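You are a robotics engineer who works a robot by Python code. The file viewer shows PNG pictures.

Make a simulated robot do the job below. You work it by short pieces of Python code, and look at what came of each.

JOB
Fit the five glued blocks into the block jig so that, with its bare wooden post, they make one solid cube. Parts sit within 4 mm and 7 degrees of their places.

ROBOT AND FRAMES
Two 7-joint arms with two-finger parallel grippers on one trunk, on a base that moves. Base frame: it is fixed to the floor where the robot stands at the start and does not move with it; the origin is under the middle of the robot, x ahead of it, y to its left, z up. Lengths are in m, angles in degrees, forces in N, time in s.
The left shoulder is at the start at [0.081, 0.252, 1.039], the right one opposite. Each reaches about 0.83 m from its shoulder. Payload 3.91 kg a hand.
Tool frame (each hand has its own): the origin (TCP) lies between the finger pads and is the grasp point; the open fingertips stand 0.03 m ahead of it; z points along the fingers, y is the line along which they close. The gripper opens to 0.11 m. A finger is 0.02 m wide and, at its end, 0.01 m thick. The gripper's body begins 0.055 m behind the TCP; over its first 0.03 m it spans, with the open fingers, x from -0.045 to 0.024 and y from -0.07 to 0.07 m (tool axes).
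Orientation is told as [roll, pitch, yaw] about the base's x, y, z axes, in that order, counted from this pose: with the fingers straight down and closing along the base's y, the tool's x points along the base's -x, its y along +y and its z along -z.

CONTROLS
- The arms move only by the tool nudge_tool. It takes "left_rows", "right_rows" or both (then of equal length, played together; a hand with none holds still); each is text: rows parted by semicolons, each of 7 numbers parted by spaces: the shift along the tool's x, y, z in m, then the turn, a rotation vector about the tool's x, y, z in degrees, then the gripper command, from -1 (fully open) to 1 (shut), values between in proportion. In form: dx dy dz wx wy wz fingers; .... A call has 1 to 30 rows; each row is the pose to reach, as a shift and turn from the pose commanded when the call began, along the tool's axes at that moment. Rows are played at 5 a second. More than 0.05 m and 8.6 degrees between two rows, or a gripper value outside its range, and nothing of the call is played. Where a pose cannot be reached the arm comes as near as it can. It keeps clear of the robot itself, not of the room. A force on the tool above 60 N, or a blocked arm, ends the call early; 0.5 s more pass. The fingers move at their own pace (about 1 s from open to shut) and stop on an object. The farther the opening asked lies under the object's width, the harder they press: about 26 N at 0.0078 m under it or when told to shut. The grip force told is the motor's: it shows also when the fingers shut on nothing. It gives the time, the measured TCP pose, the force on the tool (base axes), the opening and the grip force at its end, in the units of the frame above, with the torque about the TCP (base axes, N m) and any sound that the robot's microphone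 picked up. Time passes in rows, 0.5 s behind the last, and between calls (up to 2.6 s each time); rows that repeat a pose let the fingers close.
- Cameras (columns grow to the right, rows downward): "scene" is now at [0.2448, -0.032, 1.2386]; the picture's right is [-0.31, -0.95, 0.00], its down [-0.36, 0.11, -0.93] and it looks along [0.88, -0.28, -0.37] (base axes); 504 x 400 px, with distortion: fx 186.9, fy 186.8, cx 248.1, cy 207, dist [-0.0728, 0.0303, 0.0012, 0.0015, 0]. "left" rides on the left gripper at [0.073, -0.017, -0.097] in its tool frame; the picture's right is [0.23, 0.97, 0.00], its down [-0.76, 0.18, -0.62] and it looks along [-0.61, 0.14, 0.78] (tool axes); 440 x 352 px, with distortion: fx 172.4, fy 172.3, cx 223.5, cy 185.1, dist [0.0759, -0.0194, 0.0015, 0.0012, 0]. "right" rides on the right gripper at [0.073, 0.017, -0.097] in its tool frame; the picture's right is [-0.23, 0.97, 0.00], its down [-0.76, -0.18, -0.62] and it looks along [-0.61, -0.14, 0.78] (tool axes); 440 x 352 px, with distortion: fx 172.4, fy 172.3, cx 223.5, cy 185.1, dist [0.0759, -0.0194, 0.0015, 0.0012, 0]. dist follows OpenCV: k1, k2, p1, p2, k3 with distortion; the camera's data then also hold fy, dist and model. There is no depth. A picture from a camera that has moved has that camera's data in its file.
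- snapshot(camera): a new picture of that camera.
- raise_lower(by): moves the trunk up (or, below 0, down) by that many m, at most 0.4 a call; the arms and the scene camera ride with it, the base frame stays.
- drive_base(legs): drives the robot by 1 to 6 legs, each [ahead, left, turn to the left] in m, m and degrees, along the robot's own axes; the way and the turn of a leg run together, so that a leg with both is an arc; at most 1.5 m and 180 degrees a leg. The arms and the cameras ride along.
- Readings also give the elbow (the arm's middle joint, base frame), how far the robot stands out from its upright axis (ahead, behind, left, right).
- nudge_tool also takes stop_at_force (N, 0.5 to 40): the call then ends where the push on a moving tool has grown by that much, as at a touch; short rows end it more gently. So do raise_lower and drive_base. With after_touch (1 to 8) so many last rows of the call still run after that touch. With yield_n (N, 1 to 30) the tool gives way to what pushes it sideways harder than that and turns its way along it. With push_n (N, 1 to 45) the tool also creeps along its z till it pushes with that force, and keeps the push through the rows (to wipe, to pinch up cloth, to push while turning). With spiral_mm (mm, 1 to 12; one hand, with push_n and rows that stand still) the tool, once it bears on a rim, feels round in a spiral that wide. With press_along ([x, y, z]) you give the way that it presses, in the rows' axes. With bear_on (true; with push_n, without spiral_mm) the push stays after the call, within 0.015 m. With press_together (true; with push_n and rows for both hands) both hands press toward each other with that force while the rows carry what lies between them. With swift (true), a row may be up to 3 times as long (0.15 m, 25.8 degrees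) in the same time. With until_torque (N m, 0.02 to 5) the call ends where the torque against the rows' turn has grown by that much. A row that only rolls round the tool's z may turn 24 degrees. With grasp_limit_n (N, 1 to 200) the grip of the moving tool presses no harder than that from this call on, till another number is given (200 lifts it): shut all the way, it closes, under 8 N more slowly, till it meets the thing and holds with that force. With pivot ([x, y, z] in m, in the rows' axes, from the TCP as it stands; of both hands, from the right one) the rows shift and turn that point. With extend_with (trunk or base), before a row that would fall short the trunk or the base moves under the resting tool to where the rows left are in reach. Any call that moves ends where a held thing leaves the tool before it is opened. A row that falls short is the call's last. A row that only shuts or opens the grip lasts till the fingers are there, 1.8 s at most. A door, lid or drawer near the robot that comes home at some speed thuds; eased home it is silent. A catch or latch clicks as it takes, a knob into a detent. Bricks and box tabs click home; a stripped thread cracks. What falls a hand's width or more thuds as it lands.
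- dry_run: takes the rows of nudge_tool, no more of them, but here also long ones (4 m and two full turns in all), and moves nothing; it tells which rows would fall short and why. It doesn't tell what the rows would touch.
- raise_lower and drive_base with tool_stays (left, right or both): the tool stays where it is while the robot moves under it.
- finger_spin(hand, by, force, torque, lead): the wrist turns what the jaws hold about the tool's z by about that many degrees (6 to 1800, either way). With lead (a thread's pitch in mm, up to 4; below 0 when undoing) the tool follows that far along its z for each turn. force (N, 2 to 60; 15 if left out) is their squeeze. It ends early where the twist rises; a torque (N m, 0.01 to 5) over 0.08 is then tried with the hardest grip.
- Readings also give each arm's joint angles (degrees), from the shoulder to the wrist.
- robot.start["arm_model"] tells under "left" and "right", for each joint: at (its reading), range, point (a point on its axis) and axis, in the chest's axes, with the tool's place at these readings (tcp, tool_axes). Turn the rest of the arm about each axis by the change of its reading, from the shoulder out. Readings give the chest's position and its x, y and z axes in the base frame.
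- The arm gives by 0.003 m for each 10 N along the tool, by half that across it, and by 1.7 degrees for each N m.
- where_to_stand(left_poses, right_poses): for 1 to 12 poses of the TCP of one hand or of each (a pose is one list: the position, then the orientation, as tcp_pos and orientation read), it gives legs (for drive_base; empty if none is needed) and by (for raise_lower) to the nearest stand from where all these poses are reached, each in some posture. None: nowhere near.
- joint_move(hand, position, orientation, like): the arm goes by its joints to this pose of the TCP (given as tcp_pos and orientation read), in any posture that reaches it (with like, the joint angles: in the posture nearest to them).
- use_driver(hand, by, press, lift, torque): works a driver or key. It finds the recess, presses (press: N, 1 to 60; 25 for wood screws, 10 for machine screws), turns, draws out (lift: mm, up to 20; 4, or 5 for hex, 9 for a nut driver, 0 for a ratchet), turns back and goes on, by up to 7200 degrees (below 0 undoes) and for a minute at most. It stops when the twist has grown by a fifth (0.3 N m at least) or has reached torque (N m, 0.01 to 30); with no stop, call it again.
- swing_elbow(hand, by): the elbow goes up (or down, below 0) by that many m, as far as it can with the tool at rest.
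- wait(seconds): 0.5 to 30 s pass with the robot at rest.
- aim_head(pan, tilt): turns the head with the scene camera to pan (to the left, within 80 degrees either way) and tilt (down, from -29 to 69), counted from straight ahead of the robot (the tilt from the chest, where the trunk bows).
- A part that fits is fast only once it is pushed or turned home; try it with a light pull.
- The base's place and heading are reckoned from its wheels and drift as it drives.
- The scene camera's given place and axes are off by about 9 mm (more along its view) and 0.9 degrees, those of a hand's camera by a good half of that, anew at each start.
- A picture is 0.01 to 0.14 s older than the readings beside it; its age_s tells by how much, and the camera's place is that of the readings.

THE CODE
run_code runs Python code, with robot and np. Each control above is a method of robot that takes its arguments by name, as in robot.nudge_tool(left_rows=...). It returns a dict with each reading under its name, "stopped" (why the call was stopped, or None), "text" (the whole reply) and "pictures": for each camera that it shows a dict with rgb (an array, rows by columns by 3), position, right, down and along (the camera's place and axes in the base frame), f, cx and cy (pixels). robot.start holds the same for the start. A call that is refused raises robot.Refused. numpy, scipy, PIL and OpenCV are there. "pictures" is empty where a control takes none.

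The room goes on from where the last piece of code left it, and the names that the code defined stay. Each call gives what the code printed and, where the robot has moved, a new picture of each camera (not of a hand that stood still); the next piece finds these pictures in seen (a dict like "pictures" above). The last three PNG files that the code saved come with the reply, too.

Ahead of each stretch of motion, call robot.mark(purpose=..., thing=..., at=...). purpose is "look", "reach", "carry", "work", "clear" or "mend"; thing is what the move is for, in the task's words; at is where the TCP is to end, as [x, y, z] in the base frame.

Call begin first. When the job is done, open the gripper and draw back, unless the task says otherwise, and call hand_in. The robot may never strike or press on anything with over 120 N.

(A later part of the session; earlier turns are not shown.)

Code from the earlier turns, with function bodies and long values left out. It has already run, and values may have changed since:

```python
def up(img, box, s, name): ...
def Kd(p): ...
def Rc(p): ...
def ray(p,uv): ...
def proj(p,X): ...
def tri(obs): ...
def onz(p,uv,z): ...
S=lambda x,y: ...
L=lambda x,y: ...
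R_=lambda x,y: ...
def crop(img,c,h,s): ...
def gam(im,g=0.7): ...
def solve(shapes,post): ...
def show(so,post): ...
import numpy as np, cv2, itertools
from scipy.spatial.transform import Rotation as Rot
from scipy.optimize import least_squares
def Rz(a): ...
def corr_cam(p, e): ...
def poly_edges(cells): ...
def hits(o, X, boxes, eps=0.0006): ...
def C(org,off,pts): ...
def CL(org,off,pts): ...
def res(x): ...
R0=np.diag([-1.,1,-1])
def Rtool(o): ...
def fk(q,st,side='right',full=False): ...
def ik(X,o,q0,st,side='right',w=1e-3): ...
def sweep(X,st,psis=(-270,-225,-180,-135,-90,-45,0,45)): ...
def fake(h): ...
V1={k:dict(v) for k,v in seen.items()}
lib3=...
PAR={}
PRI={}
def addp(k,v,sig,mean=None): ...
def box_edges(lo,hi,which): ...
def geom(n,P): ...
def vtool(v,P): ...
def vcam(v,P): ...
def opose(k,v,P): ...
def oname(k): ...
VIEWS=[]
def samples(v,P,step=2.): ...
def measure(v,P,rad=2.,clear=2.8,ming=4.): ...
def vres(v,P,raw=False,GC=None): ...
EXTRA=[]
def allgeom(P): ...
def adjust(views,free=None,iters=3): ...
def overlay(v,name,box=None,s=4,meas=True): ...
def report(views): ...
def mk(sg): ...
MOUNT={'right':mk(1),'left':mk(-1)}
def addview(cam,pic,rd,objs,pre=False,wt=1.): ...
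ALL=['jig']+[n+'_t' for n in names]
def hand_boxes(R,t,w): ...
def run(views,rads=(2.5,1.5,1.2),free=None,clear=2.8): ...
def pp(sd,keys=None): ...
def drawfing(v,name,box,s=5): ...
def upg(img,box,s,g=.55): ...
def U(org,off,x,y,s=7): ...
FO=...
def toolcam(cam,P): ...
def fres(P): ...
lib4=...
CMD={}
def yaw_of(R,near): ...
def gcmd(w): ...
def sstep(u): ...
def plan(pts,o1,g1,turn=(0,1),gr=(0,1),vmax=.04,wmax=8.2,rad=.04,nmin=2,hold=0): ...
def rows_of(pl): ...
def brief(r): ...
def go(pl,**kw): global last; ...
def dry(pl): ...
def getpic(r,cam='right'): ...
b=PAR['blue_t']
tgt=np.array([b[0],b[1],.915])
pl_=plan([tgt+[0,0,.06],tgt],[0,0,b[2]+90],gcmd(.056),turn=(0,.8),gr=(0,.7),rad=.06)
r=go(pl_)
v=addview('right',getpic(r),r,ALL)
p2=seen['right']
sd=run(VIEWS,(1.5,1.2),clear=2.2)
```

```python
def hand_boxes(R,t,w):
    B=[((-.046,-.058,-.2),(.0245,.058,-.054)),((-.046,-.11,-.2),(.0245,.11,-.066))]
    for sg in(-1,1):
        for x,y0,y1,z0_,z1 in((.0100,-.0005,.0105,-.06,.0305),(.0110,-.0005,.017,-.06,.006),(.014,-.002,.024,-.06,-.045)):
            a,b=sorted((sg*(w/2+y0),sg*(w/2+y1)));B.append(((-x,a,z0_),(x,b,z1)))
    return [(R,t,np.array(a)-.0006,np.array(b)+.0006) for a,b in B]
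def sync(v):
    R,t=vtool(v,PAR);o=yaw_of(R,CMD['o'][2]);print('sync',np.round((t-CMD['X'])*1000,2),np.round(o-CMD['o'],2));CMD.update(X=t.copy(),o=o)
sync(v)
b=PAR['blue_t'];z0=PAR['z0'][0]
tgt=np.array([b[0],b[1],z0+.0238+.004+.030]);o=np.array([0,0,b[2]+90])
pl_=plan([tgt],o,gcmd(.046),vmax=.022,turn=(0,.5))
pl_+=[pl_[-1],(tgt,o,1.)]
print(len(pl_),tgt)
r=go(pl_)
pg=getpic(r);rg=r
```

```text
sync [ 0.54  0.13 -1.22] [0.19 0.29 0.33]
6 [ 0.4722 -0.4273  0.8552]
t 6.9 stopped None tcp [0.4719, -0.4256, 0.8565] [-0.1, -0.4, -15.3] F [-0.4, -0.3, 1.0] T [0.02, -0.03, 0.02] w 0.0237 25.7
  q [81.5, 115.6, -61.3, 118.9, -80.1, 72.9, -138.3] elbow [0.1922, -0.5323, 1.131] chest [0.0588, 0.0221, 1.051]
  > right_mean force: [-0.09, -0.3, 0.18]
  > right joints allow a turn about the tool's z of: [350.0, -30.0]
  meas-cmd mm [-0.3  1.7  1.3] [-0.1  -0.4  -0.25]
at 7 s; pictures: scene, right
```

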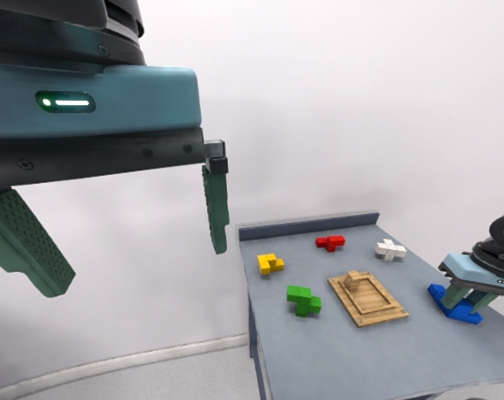

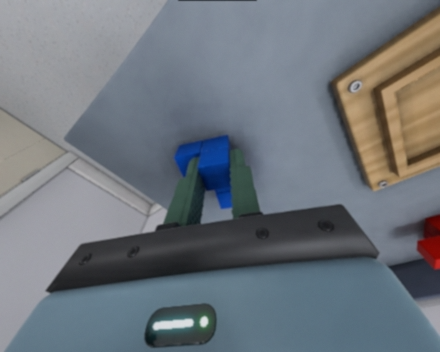

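```python
CMD['X']=CMD['X']-np.array([.54,.13,-1.22])/1000;CMD['o']=CMD['o']-np.array([.19,.29,.33])
def init_held(n,v,key=None):
    key=key or n+'_h';R,t=vtool(v,PAR);R=R@R0;Ro,to=opose(n+'_t',v,PAR)
    addp(key,np.r_[R.T@(to-t),Rot.from_matrix(R.T@Ro).as_euler('xyz',degrees=True)],[.003]*3+[1.,2.,1.]);return key
REST=['jig','red_t','yellow_t','green_t','white_t']
v=addview('right',pg,rg,REST+['blue_h']);init_held('blue',v);print(PAR['blue_h'])
print(v['Xq'],v['Xr'],CMD)
for rad in(3,2):
    measure(v,PAR,rad);adjust(VIEWS,None,2)
sd=run(VIEWS[6:],(1.5,1.2),free=['blue_h',v['key']]);sd=adjust(VIEWS,None,2);pp(sd,['blue_h','cam_right','z0','size','jig']);report(VIEWS[6:])
a=overlay(v,'a.png',(150,110,290,240),8)
```

```text
[  0.0002  -0.0016  -0.059   -0.3779   0.0938 -89.6609]
[ 0.4721 -0.4254  0.8563] [ 0.4719 -0.4256  0.8565] {'X': array([ 0.4716, -0.4275,  0.8564]), 'o': array([ -0.19  ,  -0.29  , -15.3774]), 'g': 1.0}
cam_right [0.00618, -0.00111, -0.00672, -0.00056, -0.0063, -0.00066] +- [0.0002, 0.0006, 0.0011, 0.001, 0.001, 0.001]
z0 [0.80008] +- [0.0014]
size [0.02487, 0.00115] +- [0.0001, 0.0001]
jig [0.51684, -0.25145, -80.91262] +- [0.0007, 0.0003, 0.0648]
blue_h [-0.00106, -0.00032, -0.05728, -1.25453, 0.26262, -90.25019] +- [0.0006, 0.0003, 0.0013, 0.1749, 0.3117, 0.1473]
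v6 right 310 mad 0.21 [0.06 0.39 0.48] [ 0.03  0.   -0.04]
v7 right 614 mad 0.29 [-0.57 -0.68  0.37] [-0.05  0.12  0.1 ]
v8 right 323 mad 0.44 [ 0.48  1.1  -1.3 ] [-0.03 -0.08 -0.11]
at 7 s; pictures: a.png
```

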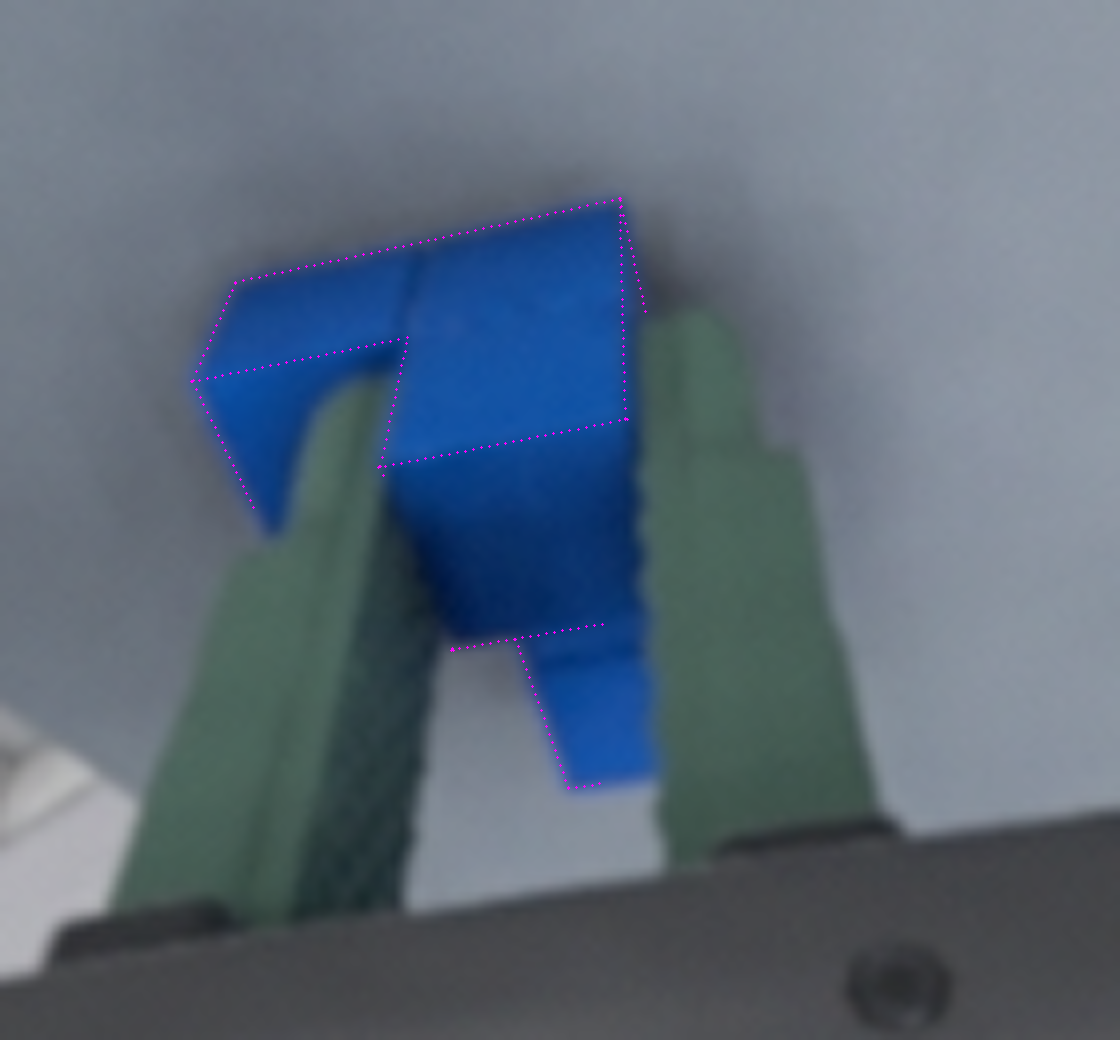

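```python
sd=run(VIEWS,(2.5,1.5,1.2),clear=2.2);pp(sd,['blue_h','cam_right','z0','size','jig','jigdim','fing']);report(VIEWS)
for m in v['meas']:
    vv=dict(v);vv['meas']=[m];e=vres(vv,PAR,True)
    print(m['k'],[(int(i),int((m['ei']==i).sum()),round(float(np.median(e[m['ei']==i])),2)) for i in np.unique(m['ei'])])
a=overlay(v,'a.png',(310,0,440,200),7)
```

```text
cam_right [0.0062, -0.00116, -0.00662, -0.00079, -0.00646, -0.0007] +- [0.0002, 0.0006, 0.0011, 0.001, 0.001, 0.001]
z0 [0.79992] +- [0.0014]
size [0.02487, 0.00116] +- [0.0001, 0.0001]
jigdim [0.06471, 0.01081, 0.0396, 0.04591, 0.00924, 0.00068, 0.05016] +- [0.0001, 0.0001, 0.0001, 0.0001, 0.0001, 0.0001, 0.0002]
jig [0.51695, -0.25147, -80.90923] +- [0.0007, 0.0003, 0.0642]
fing [0.00922, 0.02974, 0.00959, 0.00079] +- [0.0002, 0.0009, 0.0002, 0.0004]
blue_h [-0.00112, -0.00019, -0.05702, -1.14052, 0.33514, -90.25537] +- [0.0006, 0.0003, 0.0013, 0.1538, 0.2964, 0.146]
v0 scene 301 mad 0.14 [-0.11  0.2   0.09] [-0.01  0.02  0.  ]
v1 left 330 mad 0.20 [ 0.02 -0.17  0.03] [-0.03  0.04 -0.02]
v2 right 339 mad 0.20 [ 0.15 -0.24  0.41] [ 0.02 -0.03  0.01]
v3 scene 266 mad 0.14 [-0.05  0.22  0.29] [-0.02  0.   -0.  ]
v4 scene 422 mad 0.16 [ 0.26 -0.4  -0.39] [ 0.04  0.   -0.02]
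v5 left 352 mad 0.17 [-0.25 -0.37  0.06] [0.04 0.01 0.  ]
v6 right 338 mad 0.21 [0.08 0.36 0.45] [ 0.04  0.01 -0.04]
v7 right 650 mad 0.28 [-0.54 -0.69  0.34] [-0.04  0.13  0.09]
v8 right 329 mad 0.42 [ 0.46  1.09 -1.27] [-0.03 -0.08 -0.1 ]
jig [(2, 40, -0.42), (3, 51, -0.23), (4, 36, 0.1), (10, 17, -0.33), (11, 37, 0.66), (12, 21, -0.36), (18, 1, -0.38), (20, 14, -0.24), (21, 18, 0.6)]
red_t [(16, 7, -0.16)]
blue_h [(4, 1, 0.13), (7, 2, 0.32), (11, 7, -0.02), (14, 11, -0.04), (18, 11, -0.05), (19, 7, 0.53), (23, 8, 0.0), (24, 5, -0.0), (26, 14, 0.11), (27, 9, -0.31), (30, 6, 0.31), (32, 6, -0.45)]
at 7 s; pictures: a.png
```

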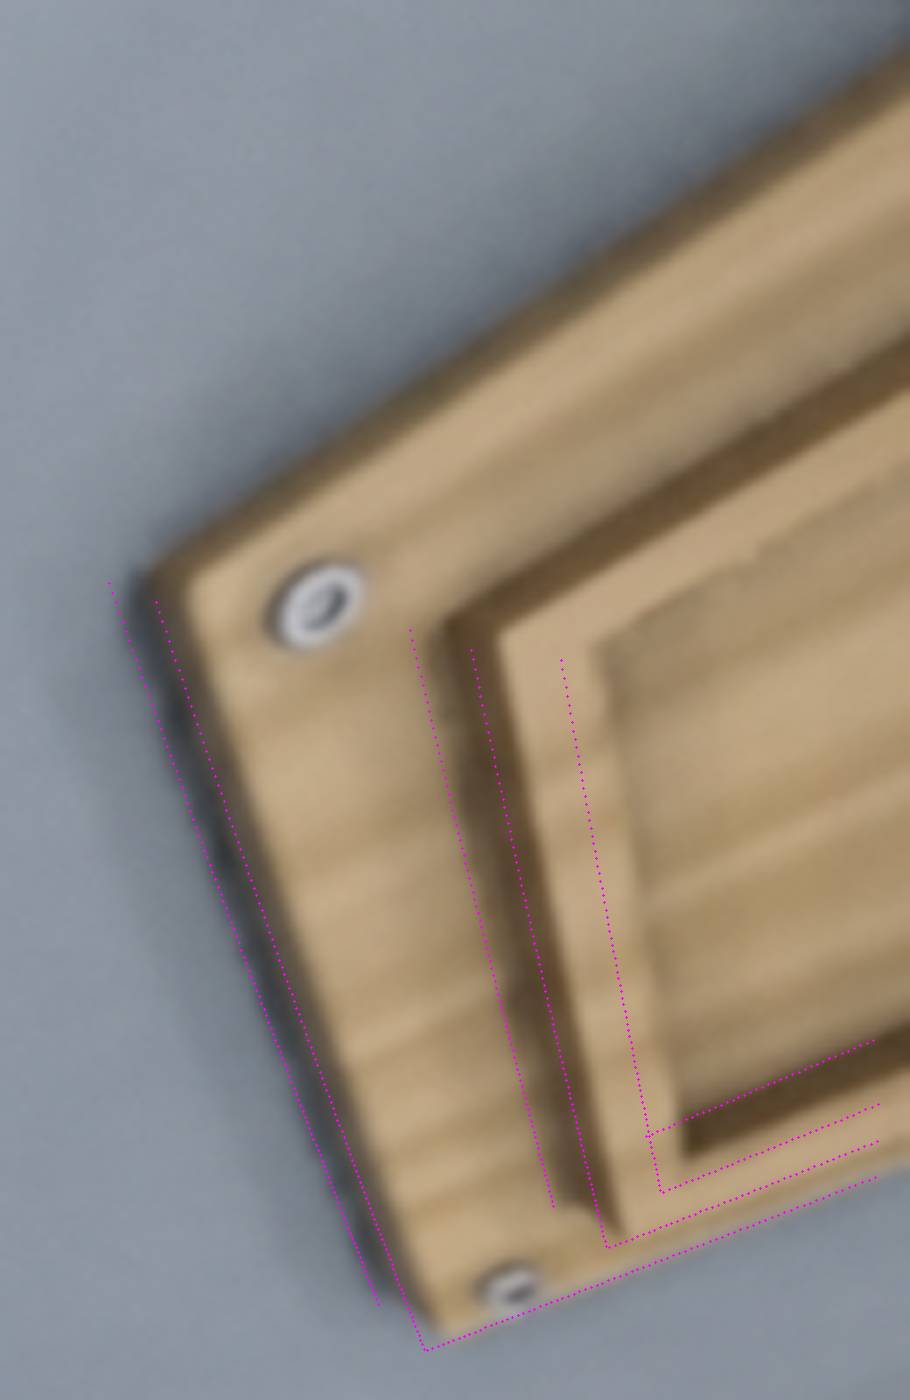

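```python
src=lib3
src=src[src.index('def samples'):src.index('def vres')]
src=src.replace("ok=(ca[:,2]>.02)&(cb[:,2]>.02)&(np.hypot(ca[:,0],ca[:,1])<1.9*ca[:,2])&(np.hypot(cb[:,0],cb[:,1])<1.9*cb[:,2])","ok=(ca[:,2]>.01)&(cb[:,2]>.01)")
src=src.replace("Lp=np.linalg.norm(proj(cam,A)-proj(cam,B),axis=1)","Lp=np.minimum(400,cam['f']*np.linalg.norm(ca[:,:2]/np.maximum(ca[:,2:],.01)-cb[:,:2]/np.maximum(cb[:,2:],.01),axis=1))")
src=src.replace("vis=~hits(o,X,boxes,.0002)","cx=(X-o)@Rc(cam)\n        vis=(np.hypot(cx[:,0],cx[:,1])<1.7*cx[:,2])&~hits(o,X,boxes,.0002)")
src=src.replace("keep=np.ones(len(uv),bool)","keep=np.ones(len(uv),bool)\n        if d['k']=='jig': keep&=~((d['ei']<24)&(d['ei']%2==1))&~((d['ei']>=24)&(d['ei']%3==1))\n        else: keep&=np.array([EDG[oname(d['k'])][i][3]==1 for i in d['ei']])")
exec(src)
def coarse(v,keys=None,R=7):
    # image shift that best lays the static model on the picture's gradients
    g=cv2.GaussianBlur(v['im'],(0,0),.8);gx=cv2.Sobel(g,cv2.CV_32F,1,0)/8;gy=cv2.Sobel(g,cv2.CV_32F,0,1)/8
    S_=[d for d in samples(v,PAR) if len(d['uv']) and (d['k'] in keys if keys else '_h' not in d['k'])]
    for d in S_:
        d['use']=(~((d['ei']<24)&(d['ei']%2==1))) if d['k']=='jig' else np.ones(len(d['ei']),bool)
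    uv=np.vstack([d['uv'][d['use']] for d in S_]);T=np.vstack([d['T'][d['use']] for d in S_]);best=[]
    for du in np.arange(-R,R+.1,.5):
        for dv in np.arange(-R,R+.1,.5):
            x=(uv[:,0]+du).astype(np.float32)[None];y=(uv[:,1]+dv).astype(np.float32)[None]
            a=cv2.remap(gx,x,y,cv2.INTER_LINEAR)[0];b=cv2.remap(gy,x,y,cv2.INTER_LINEAR)[0]
            best.append((np.sqrt(np.linalg.norm(-a*T[:,1:]+b*T[:,:1],axis=1)).mean(),du,dv))
    return max(best)
def measure_shift(v,sh,keys=None,rad=1.5):
    # measure with the model shifted in the picture by sh
    p=v['pic'];p['cx']+=sh[0];p['cy']+=sh[1];measure(v,PAR,rad);p['cx']-=sh[0];p['cy']-=sh[1]
    v['meas']=[m for m in v['meas'] if (m['k'] in keys if keys else '_h' not in m['k'])]
for vv in VIEWS: PRI[vv['key']]=(np.zeros(6),np.array([.0008]*3+[.002]*3))
PAR[v['key']][:]=0
for vv in VIEWS[:8]: measure(vv,PAR,2.,2.2)
adjust(VIEWS[:8],None,3);run(VIEWS[:8],(1.5,1.2),clear=2.2)
c=coarse(v);print(c);measure_shift(v,c[1:]);adjust(VIEWS,None,3)
sd=run(VIEWS,(2,1.5,1.2),clear=2.2);pp(sd,['blue_h','cam_right','z0','size','jig','jigdim','fing','postoff']);report(VIEWS)
a=overlay(v,'a.png',(310,0,440,200),6)
```

```text
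(np.float64(4.907759223638802), np.float64(3.0), np.float64(-1.5))
cam_right [0.00596, -0.00115, -0.0044, -0.00029, -0.00574, -0.00095] +- [0.0002, 0.0006, 0.0012, 0.0013, 0.0014, 0.0013]
z0 [0.79735] +- [0.0015]
size [0.02492, 0.00119] +- [0.0001, 0.0001]
jigdim [0.0648, 0.01092, 0.03988, 0.04621, 0.00949, 0.00053, 0.05029] +- [0.0001, 0.0001, 0.0001, 0.0001, 0.0001, 0.0001, 0.0003]
postoff [-0.00032, -1e-05] +- [0.0001, 0.0001]
jig [0.51884, -0.25075, -80.91319] +- [0.0009, 0.0005, 0.0839]
fing [0.00906, 0.02932, 0.00944, -0.00014] +- [0.0002, 0.0009, 0.0002, 0.0004]
blue_h [0.0002, -0.00064, -0.05893, -1.13719, 0.12891, -90.27533] +- [0.0007, 0.0003, 0.0013, 0.1515, 0.3136, 0.1584]
v0 scene 308 mad 0.14 [-0.35  0.15  0.02] [ 0.    0.02 -0.01]
v1 left 291 mad 0.18 [-0.05 -0.12 -0.05] [-0.02  0.08 -0.05]
v2 right 262 mad 0.19 [ 0.46 -0.22  0.18] [ 0.04 -0.01  0.01]
v3 scene 262 mad 0.14 [-0.02  0.24  0.42] [-0.01  0.03 -0.02]
v4 scene 368 mad 0.13 [ 0.41 -0.46 -0.54] [ 0.05 -0.   -0.01]
v5 left 257 mad 0.14 [-0.77 -0.32  0.07] [ 0.05 -0.01  0.03]
v6 right 306 mad 0.22 [0.19 1.04 0.47] [ 0.03 -0.03 -0.06]
v7 right 529 mad 0.16 [ 0.09  0.46 -0.28] [-0.02  0.07  0.05]
v8 right 406 mad 0.12 [ 0.12 -0.78 -0.3 ] [-0.06  0.01 -0.09]
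at 7 s; pictures: a.png
```

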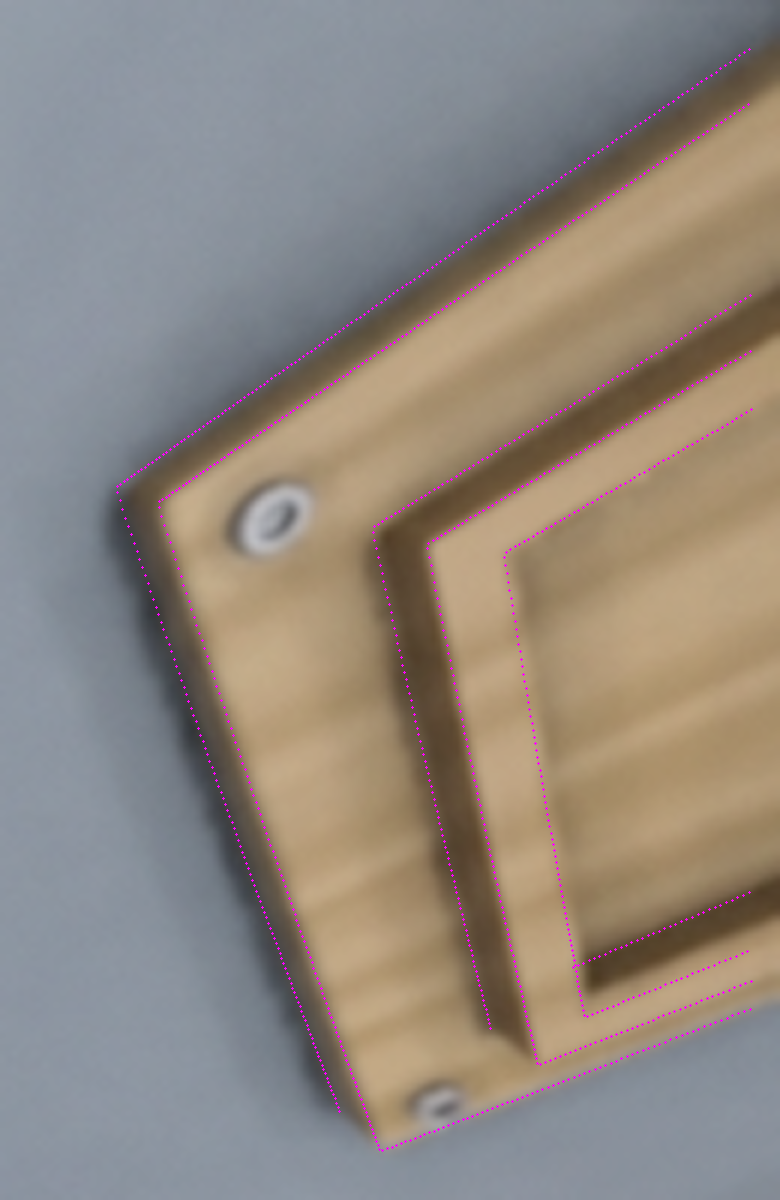

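```python
lib5=r'''
SOL={'blue':((2,2,0),180),'red':((1,1,0),90),'yellow':((2,2,1),-90),'green':((1,0,0),180),'white':((0,1,1),-90)}
def nominal(n):
    (a,b,z),ya=SOL[n];s=PAR['size'][0];return np.array([(a-1)*s,(b-1)*s,z*s,0,0,ya],float)
def tool_for(hk,pj,near,level=False):
    # TCP pose that puts the held piece hk at pose pj in the jig frame
    Rj,tj=opose('jig',None,PAR);Ro=Rj@Rot.from_euler('xyz',pj[3:],degrees=True).as_matrix();to=tj+Rj@np.array(pj[:3])
    h=PAR[hk];Rh=Rot.from_euler('xyz',h[3:],degrees=True).as_matrix();R=Ro@Rh.T
    if level: R=Rz(np.degrees(np.arctan2(R[1,0],R[0,0])))
    return to-R@h[:3],yaw_of(R@R0,near)
def in_jig(hk,v):
    Rj,tj=opose('jig',v,PAR);R,t=opose(hk,v,PAR)
    return np.r_[Rj.T@(t-tj),Rot.from_matrix(Rj.T@R).as_euler('xyz',degrees=True)]
def bpts(B):
    P_=[]
    for R,t,lo,hi in B:
        for a,b in box_edges(lo,hi,'tbv'):
            P_.append(np.linspace(a,b,max(2,int(np.linalg.norm(np.subtract(a,b))/.002)))@R.T+t)
    return np.vstack(P_)
def bdist(X,B):
    m=1
    for R,t,lo,hi in B:
        q=(X-t)@R;d=np.maximum(lo-q,q-hi);m=min(m,(np.linalg.norm(np.maximum(d,0),axis=1)+np.minimum(d.max(1),0)).min())
    return m
def finger_boxes(R,t,w):
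    B=[((-.045,-.075,-.12),(.024,.075,-.055))]
    for sg in(-1,1):
        for x,y1,z1 in((.010,.010,.030),(.0105,.016,.005)):
            a,b=sorted((sg*w/2,sg*(w/2+y1)));B.append(((-x,a,-.055),(x,b,z1)))
    return [(R,t,np.array(a),np.array(b)) for a,b in B]
def clearance(pl,static,held=None,w=None,sub=2):
    SB={k:[(*opose(k,None,PAR),a,b) for a,b in geom(oname(k),PAR)[1]] for k in static};SP={k:bpts(B) for k,B in SB.items()}
    prev=(CMD['X'],CMD['o'],CMD['g']);out=[]
    for row in pl:
        bp=(1,None);bf=(1,None)
        for u in np.arange(1,sub+1)/sub:
            X,o,g=[np.array(a)*(1-u)+np.array(b)*u for a,b in zip(prev,row)];R=Rtool(o)
            F=finger_boxes(R,X,max(w or 0,.055*(1-g)));FP=bpts(F)
            if held:
                h=PAR[held];Ro=R@R0@Rot.from_euler('xyz',h[3:],degrees=True).as_matrix();to=X+R@R0@h[:3]
                Hb=[(Ro,to,a,b) for a,b in geom(oname(held),PAR)[1]];HP=bpts(Hb)
            for k in SB:
                if np.linalg.norm(SP[k].mean(0)[:2]-X[:2])>.22:continue
                bf=min(bf,(min(bdist(FP,SB[k]),bdist(SP[k],F)),k),key=lambda x:x[0])
                if held:bp=min(bp,(min(bdist(HP,SB[k]),bdist(SP[k],Hb)),k),key=lambda x:x[0])
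        out.append('%s|%s'%('%.1f%s'%(bp[0]*1000,bp[1][0]) if bp[1] else '-','%.1f%s'%(bf[0]*1000,bf[1][0]) if bf[1] else '-'));prev=row
    print('clearance mm (piece|fingers):',' '.join(out))
'''
exec(lib5)
pj=nominal('blue')+[.004,0,.016,0,0,0]
X,o=tool_for('blue_h',pj,-171,level=True);print(X,o)
Xs=CMD['X'];Rj,tj=opose('jig',None,PAR)
pl_=plan([Xs+[0,0,.05],X+Rj@[.03,0,.02],X],o,1.,turn=(.06,.86),rad=.03,hold=1)
clearance(pl_,REST,'blue_h',.0237);dry(pl_)
```

```text
[ 0.5483 -0.276   0.8832] [   0.        0.     -170.6378]
clearance mm (piece|fingers): 88.7j|83.0j 88.5j|87.5j 88.8j|91.7j 88.3j|95.5j 85.6j|97.3j 81.6j|96.2j 76.9j|93.6j 72.2j|90.8j 67.8j|88.3j 58.8j|82.4j 50.3j|77.2j 43.7j|73.0j 39.3j|69.5j 34.6j|64.9j 29.9j|61.3j 27.6j|58.6j 27.0j|56.8j 26.2j|55.5j 25.0j|54.2j 22.1j|50.3j 12.8j|32.0j 5.1j|20.7j 5.1j|20.7j
23 every row is in reach
at 7 s; pictures: scene
```

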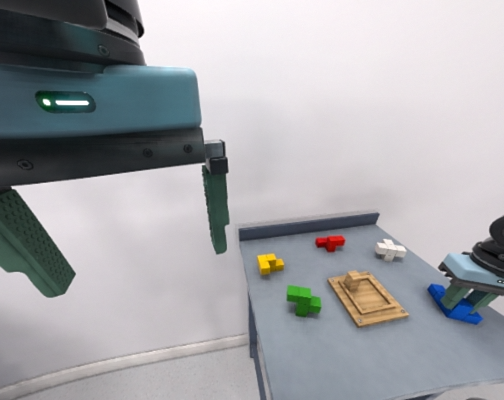

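```python
src=lib4[lib4.index('def plan'):lib4.index('def rows_of')]
src=src.replace("np.linalg.norm(np.diff(X,axis=0),axis=1)/vmax","np.linalg.norm(np.diff(X,axis=0),axis=1)/np.minimum(vmax,np.minimum(vend+.8*(1-u[1:])*sl[-1],v0+1.0*u[:-1]*sl[-1]))").replace("hold=0)","hold=0,vend=.008,v0=.015)")
exec(src)
pl_=plan([Xs+[0,0,.05],X+Rj@[.03,0,.02],X],o,1.,turn=(.06,.86),rad=.03,hold=1)
print(len(pl_))
Xf,of=tool_for('blue_h',nominal('blue'),-171,level=True)
robot.mark(purpose="carry",thing="blue block",at=np.round(Xf,4).tolist())
r=go(pl_)
v=addview('right',getpic(r),r,REST+['blue_h']);PRI[v['key']]=(np.zeros(6),np.array([.0008]*3+[.002]*3))
```

```text
24
t 9.2 stopped stopped in row 10 (right hand): the held thing left the tool; the commanded pose is now the measured one tcp [0.4926, -0.3982, 0.905] [-0.1, 0.0, -72.0] F [-0.2, 0.1, -0.6] T [0.01, -0.01, 0.01] w 0.0 20.3
  q [76.8, 112.0, -46.1, 117.3, -76.2, 82.3, -77.3] elbow [0.2144, -0.5264, 1.1288] chest [0.0606, 0.0225, 1.0505]
  > right joints allow a turn about the tool's z of: [280.0, -90.0]
  > stopped in row 10 (right hand): the held thing left the tool; the commanded pose is now the measured one
  meas-cmd mm [ -55.7 -122.2   21.8] [-0.1   0.   98.64]
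at 9 s; pictures: scene, right
```

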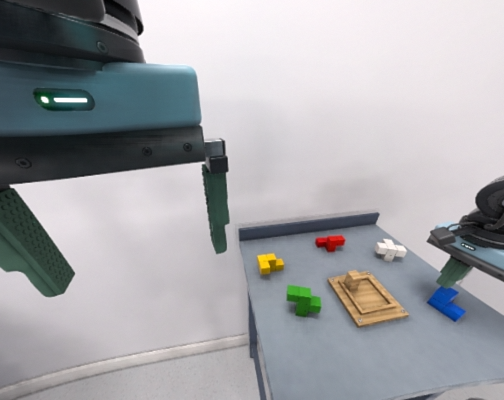

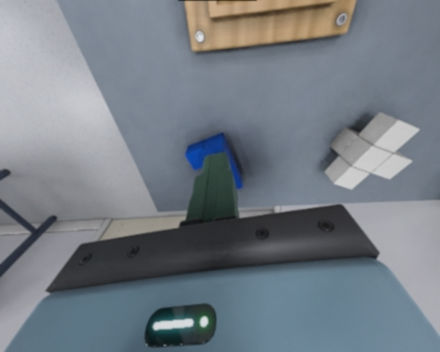

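```python
print(r['text'])
up(v['pic']['rgb'],(160,110,280,230),8,'a.png')
up(seen['scene']['rgb'],(400,220,504,340),9,'b.png')
sc2=dict(seen['scene'])
print(rows_of(pl_)[:50], [ (np.round(a,4).tolist(),round(b[2],1),g) for a,b,g in pl_[:11]])
```

```text
time: 9.2
left_tcp_pos: [0.3431, 0.1233, 1.1453]
left_orientation: [0.0, -0.1, 19.9]
left_force: [-0.1, 0.4, 0.1]
left_ft_torque: [0.02, -0.02, -0.01]
left_grip_width: 0.11
left_grip_force: 0.1
left_joint angles: [148.4, 8.2, -63.9, 93.7, -60.7, 115.1, -81.9]
left_elbow: [0.2611, 0.3848, 1.1914]
right_tcp_pos: [0.4926, -0.3982, 0.905]
right_orientation: [-0.1, 0.0, -72.0]
right_force: [-0.2, 0.1, -0.6]
right_ft_torque: [0.01, -0.01, 0.01]
right_grip_width: 0.0
right_grip_force: 20.3
right_joint angles: [76.8, 112.0, -46.1, 117.3, -76.2, 82.3, -77.3]
right_elbow: [0.2144, -0.5264, 1.1288]
right joints allow a turn about the tool's z of: [280.0, -90.0]
trunk travel left (down, up): [-0.3, 0.214]
robot x, y, heading: [-0.0024, -0.0007, 20.0]
stands out: [0.45, 0.316, 0.339, 0.635]
chest position: [0.0606, 0.0225, 1.0505]
chest axes: [[0.7834, 0.2833, -0.5532], [-0.3401, 0.9404, 0.0], [0.5202, 0.1881, 0.8331]]
head pan, tilt: [-20.1, 28.7]
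stopped in row 10 (right hand): the held thing left the tool; the commanded pose is now the measured one
-0.02134 -0.02892 0.03679 -0.061 -0.409 -56.622 1. [([0.4716, -0.4275, 0.8683], np.float64(-15.4), np.float64(1.0)), ([0.4716, -0.4275, 0.8782], np.float64(-23.0), np.float64(1.0)), ([0.4719, -0.427, 0.8873], np.float64(-31.1), np.float64(1.0)), ([0.4737, -0.4244, 0.8957], np.float64(-39.1), np.float64(1.0)), ([0.4773, -0.4189, 0.9018], np.float64(-47.2), np.float64(1.0)), ([0.4821, -0.4119, 0.9049], np.float64(-55.2), np.float64(1.0)), ([0.4871, -0.4044, 0.9057], np.float64(-63.3), np.float64(1.0)), ([0.4921, -0.3968, 0.9056], np.float64(-71.3), np.float64(1.0)), ([0.4972, -0.3893, 0.9054], np.float64(-79.4), np.float64(1.0)), ([0.5022, -0.3817, 0.9052], np.float64(-87.4), np.float64(1.0)), ([0.5073, -0.3742, 0.905], np.float64(-95.5), np.float64(1.0))]
at 9 s; pictures: a.png, b.png
```

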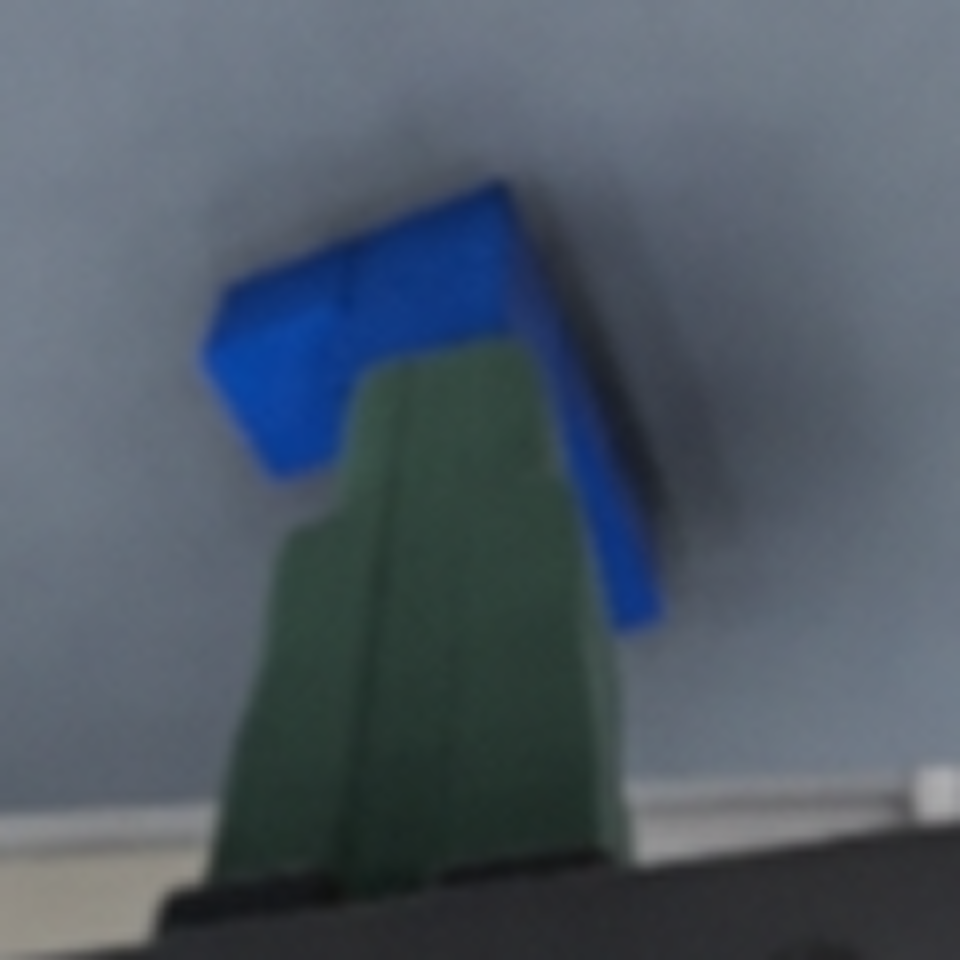

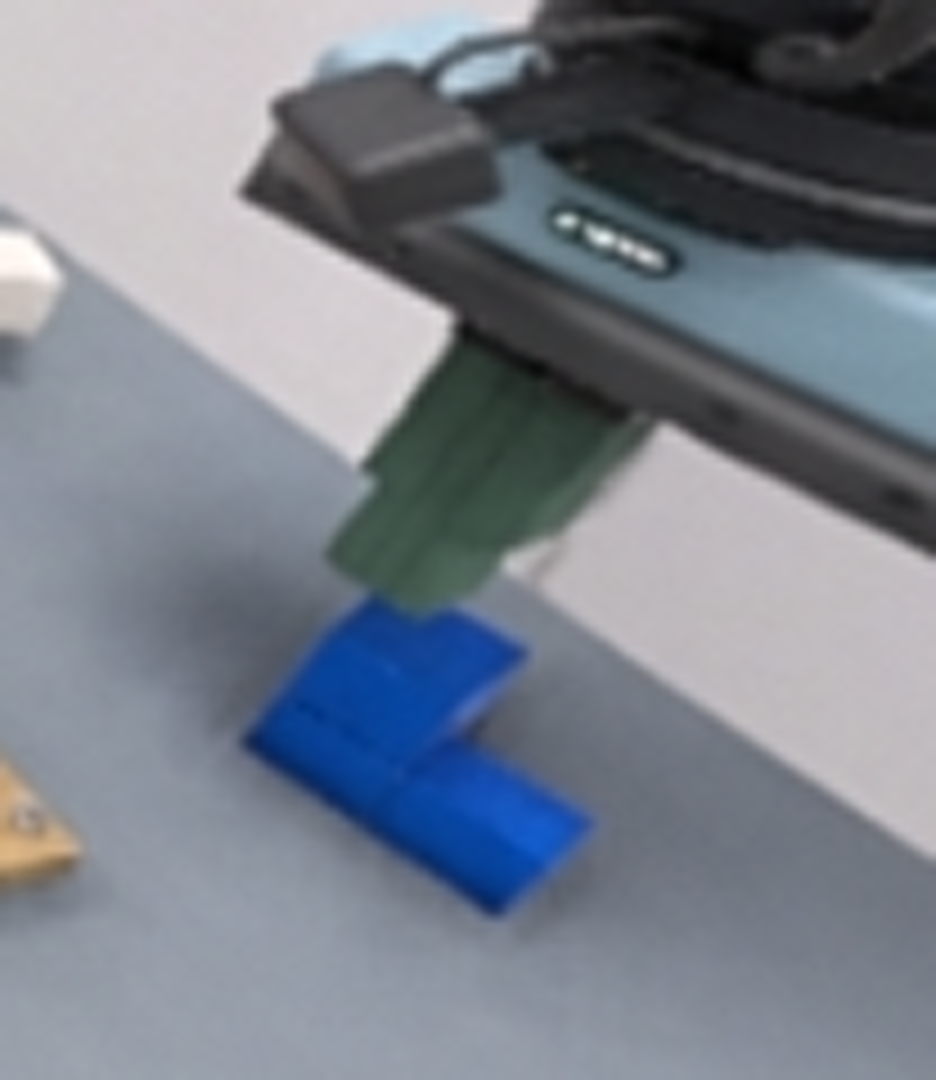

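```python
v['objs']=REST+['blue2_t'.replace('2_t','_2_t')]
BK='blue_2_t'
Rt_=lambda x,y:(160+(x+.5)/8-.5,110+(y+.5)/8-.5)
Sc_=lambda x,y:(400+(x+.5)/9-.5,220+(y+.5)/9-.5)
vs=addview('scene',sc2,r,REST+[BK]);PRI[vs['key']]=(np.zeros(6),np.array([.0008]*3+[.002]*3))
h_=.0119
ob=[(v,Rt_(500,178),(-h_,-h_,0)),(v,Rt_(225,290),(.025+h_,-h_,0)),(v,Rt_(200,350),(.025+h_,-h_,.0238)),(v,Rt_(275,482),(.025+h_,h_,.0238)),(v,Rt_(662,620),(-h_,.05+h_,0)),
    (vs,Sc_(245,740),(-h_,-h_,0)),(vs,Sc_(500,917),(.025+h_,-h_,0))]
def f(x): return np.concatenate([proj(vcam(a,PAR),Rz(x[2])@np.array(c)+[x[0],x[1],PAR['z0'][0]])[0]-uv for a,uv,c in ob[:5]])
o_=least_squares(f,[.49,-.40,-160],x_scale=[.001,.001,1]);print(o_.x,np.round(o_.fun,1))
addp(BK,o_.x,[.01,.01,5])
c=coarse(v,REST);print(c);measure_shift(v,c[1:],REST);adjust([v],[v['key']],3)
sd=run([v],(2.5,1.5,1.2),free=[v['key'],BK]);print(PAR[BK],sd[BK]);report([v])
a=overlay(v,'a.png',(160,0,440,230),5);a=overlay(vs,'b.png',(400,220,504,340),9)
```

```text
[   0.4921   -0.4188 -157.3396] [ 2.1  2.8  0.6 -0.1  0.4  1.3 -0.6  0.8 -3.1 -7.1]
(np.float64(5.092158199743514), np.float64(-2.5), np.float64(1.0))
[   0.4925   -0.4147 -154.6736] [0.0001 0.0001 0.2329]
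v9 right 349 mad 0.37 [1.84 1.07 0.76] [ 0.31  0.17 -0.14]
at 9 s; pictures: a.png, b.png
```

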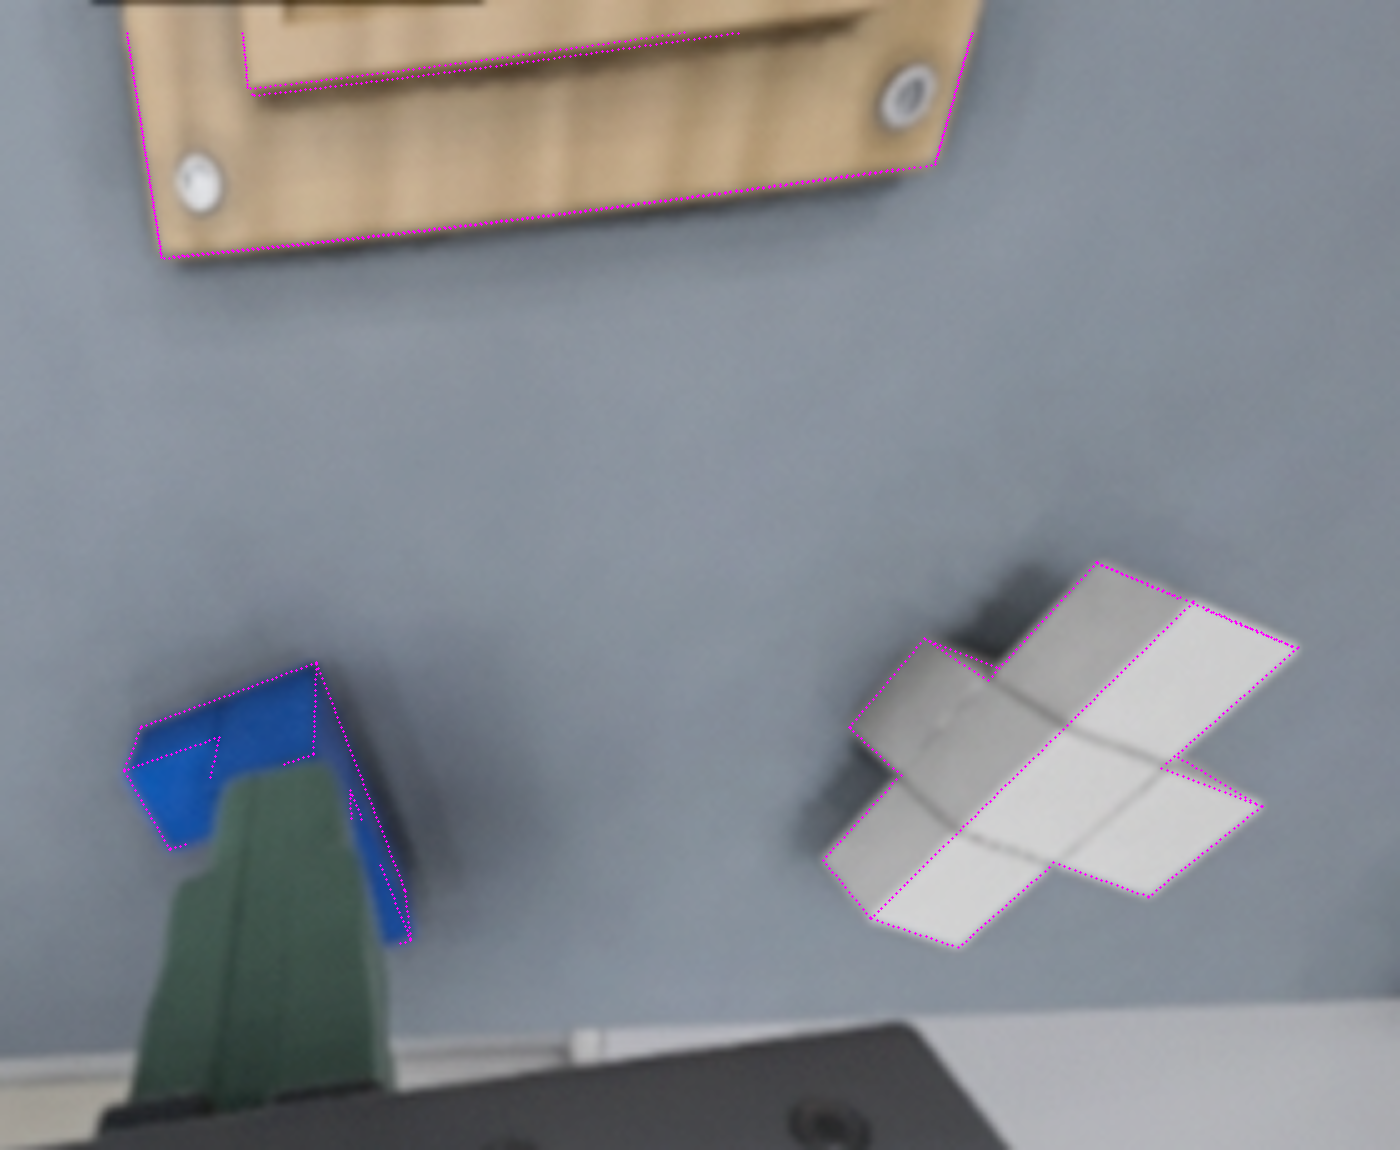

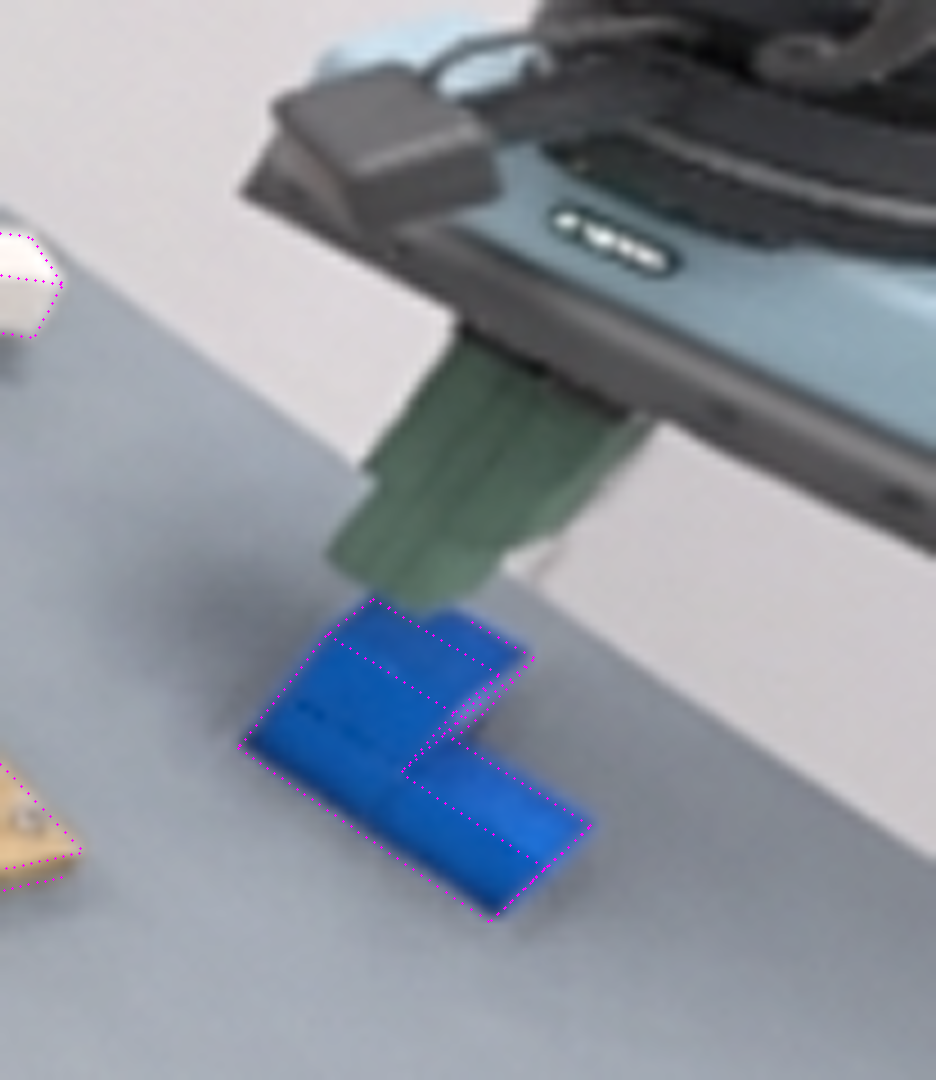

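```python
sd=run(VIEWS,(2,1.5,1.2),clear=2.2);pp(sd,[BK,'cam_right','z0','size','jig','white_t']);report(VIEWS[6:])
b=PAR[BK];z0=PAR['z0'][0]
o=np.array([0,0,b[2]+90]);G=np.array([b[0],b[1],z0+.0238+.0020+.0297])+Rz(b[2])@[0,.002,0]
robot.mark(purpose="mend",thing="blue block (grip it again after it slipped out)",at=np.round(G,4).tolist())
pl_=plan([G+[0,0,.036]],o,gcmd(.05),gr=(0,.3),nmin=3,hold=1)
print(len(pl_),G);r=go(pl_)
def newview(r,objs,keys=None):
    v=addview('right',getpic(r),r,objs);PRI[v['key']]=(np.zeros(6),np.array([.0008]*3+[.002]*3));return v
v=newview(r,REST+[BK])
```

```text
cam_right [0.00608, -0.0008, -0.00558, 0.00262, -0.00628, -0.00173] +- [0.0002, 0.0006, 0.001, 0.0011, 0.0013, 0.0012]
z0 [0.79833] +- [0.0013]
size [0.0249, 0.00106] +- [0.0001, 0.0001]
jig [0.51738, -0.25062, -80.92705] +- [0.0006, 0.0004, 0.079]
white_t [0.646, -0.39658, -105.94907] +- [0.0007, 0.0006, 0.129]
blue_2_t [0.49133, -0.41441, -154.7118] +- [0.0006, 0.0005, 0.198]
v6 right 303 mad 0.22 [0.22 1.14 0.16] [ 0.11 -0.08 -0.05]
v7 right 528 mad 0.16 [-0.34  0.28 -0.34] [-0.02  0.02  0.07]
v8 right 409 mad 0.12 [-0.5  -0.97 -0.25] [-0.06 -0.05 -0.08]
v9 right 362 mad 0.23 [0.96 0.48 0.4 ] [ 0.2   0.29 -0.05]
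v10 scene 342 mad 0.15 [ 0.17 -0.51 -0.62] [ 0.08 -0.04 -0.02]
4 [ 0.4922 -0.4162  0.8538]
t 10.1 stopped None tcp [0.4928, -0.4146, 0.89] [-0.1, 0.0, -64.8] F [-0.1, -0.7, 0.1] T [0.02, -0.03, 0.02] w 0.0502 0.1
  q [77.2, 113.1, -50.4, 115.6, -76.8, 79.2, -88.0] elbow [0.2123, -0.5272, 1.134] chest [0.061, 0.0226, 1.0504]
  > right joints allow a turn about the tool's z of: [290.0, -80.0]
  meas-cmd mm [0.6 1.6 0.2] [-0.1   0.   -0.09]
at 10 s; pictures: scene, right
```

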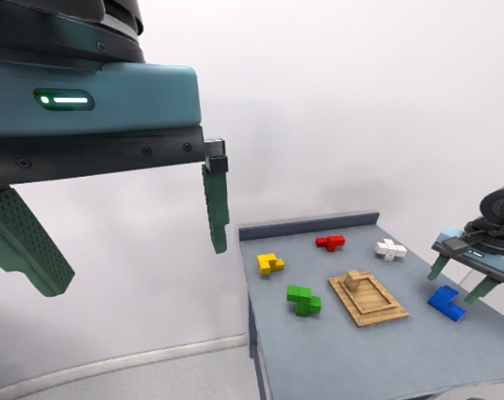

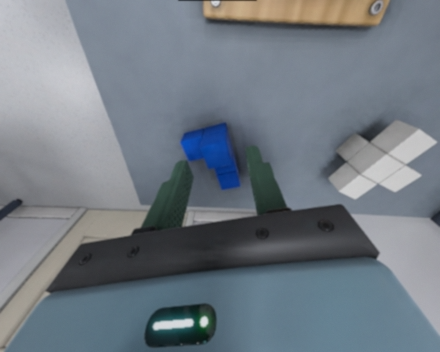

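```python
PRI['v9']=(np.zeros(6),np.array([.002]*3+[.008]*3))
def fitnew(v,free=(),static=None,full=True):
    c=coarse(v,static);measure_shift(v,c[1:],static);adjust([v],[v['key']],3)
    run([v],(3,2,1.5),free=[v['key']]+list(free))
    if full:
        adjust(VIEWS,None,2);sd=run([v],(1.3,),free=[v['key']]);sd=adjust(VIEWS,None,2);return sd
sd=fitnew(v,[BK]);pp(sd,[BK,'cam_right','z0','size','jig','white_t','fing']);report(VIEWS[6:])
R,t=vtool(v,PAR);print(t-CMD['X'],yaw_of(R,CMD['o'][2])-CMD['o'])
a=overlay(v,'a.png',(150,0,440,230),5)
```

```text
cam_right [0.00614, -0.00085, -0.005, 0.00221, -0.00689, -0.00191] +- [0.0002, 0.0006, 0.001, 0.0011, 0.0013, 0.0012]
z0 [0.79784] +- [0.0013]
size [0.02484, 0.0009] +- [0.0001, 0.0]
jig [0.51785, -0.2506, -80.91174] +- [0.0006, 0.0004, 0.0787]
white_t [0.64651, -0.39665, -105.94078] +- [0.0007, 0.0006, 0.1079]
fing [0.00911, 0.02949, 0.00944, 0.0001] +- [0.0002, 0.0009, 0.0002, 0.0003]
blue_2_t [0.49176, -0.41425, -153.90551] +- [0.0006, 0.0005, 0.1469]
v6 right 303 mad 0.22 [0.19 1.2  0.24] [ 0.13 -0.07 -0.04]
v7 right 528 mad 0.16 [-0.23  0.44 -0.22] [0.01 0.03 0.09]
v8 right 409 mad 0.12 [-0.36 -0.8  -0.18] [-0.04 -0.05 -0.05]
v9 right 362 mad 0.21 [1.5  0.7  0.44] [ 0.3   0.3  -0.03]
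v10 scene 342 mad 0.15 [ 0.18 -0.53 -0.63] [ 0.08 -0.04 -0.01]
v11 right 315 mad 0.27 [ 0.43 -0.01 -0.11] [ 0.05  0.39 -0.1 ]
[0.002  0.0023 0.0004] [-0.4212  0.2033 -0.1698]
at 10 s; pictures: a.png
```

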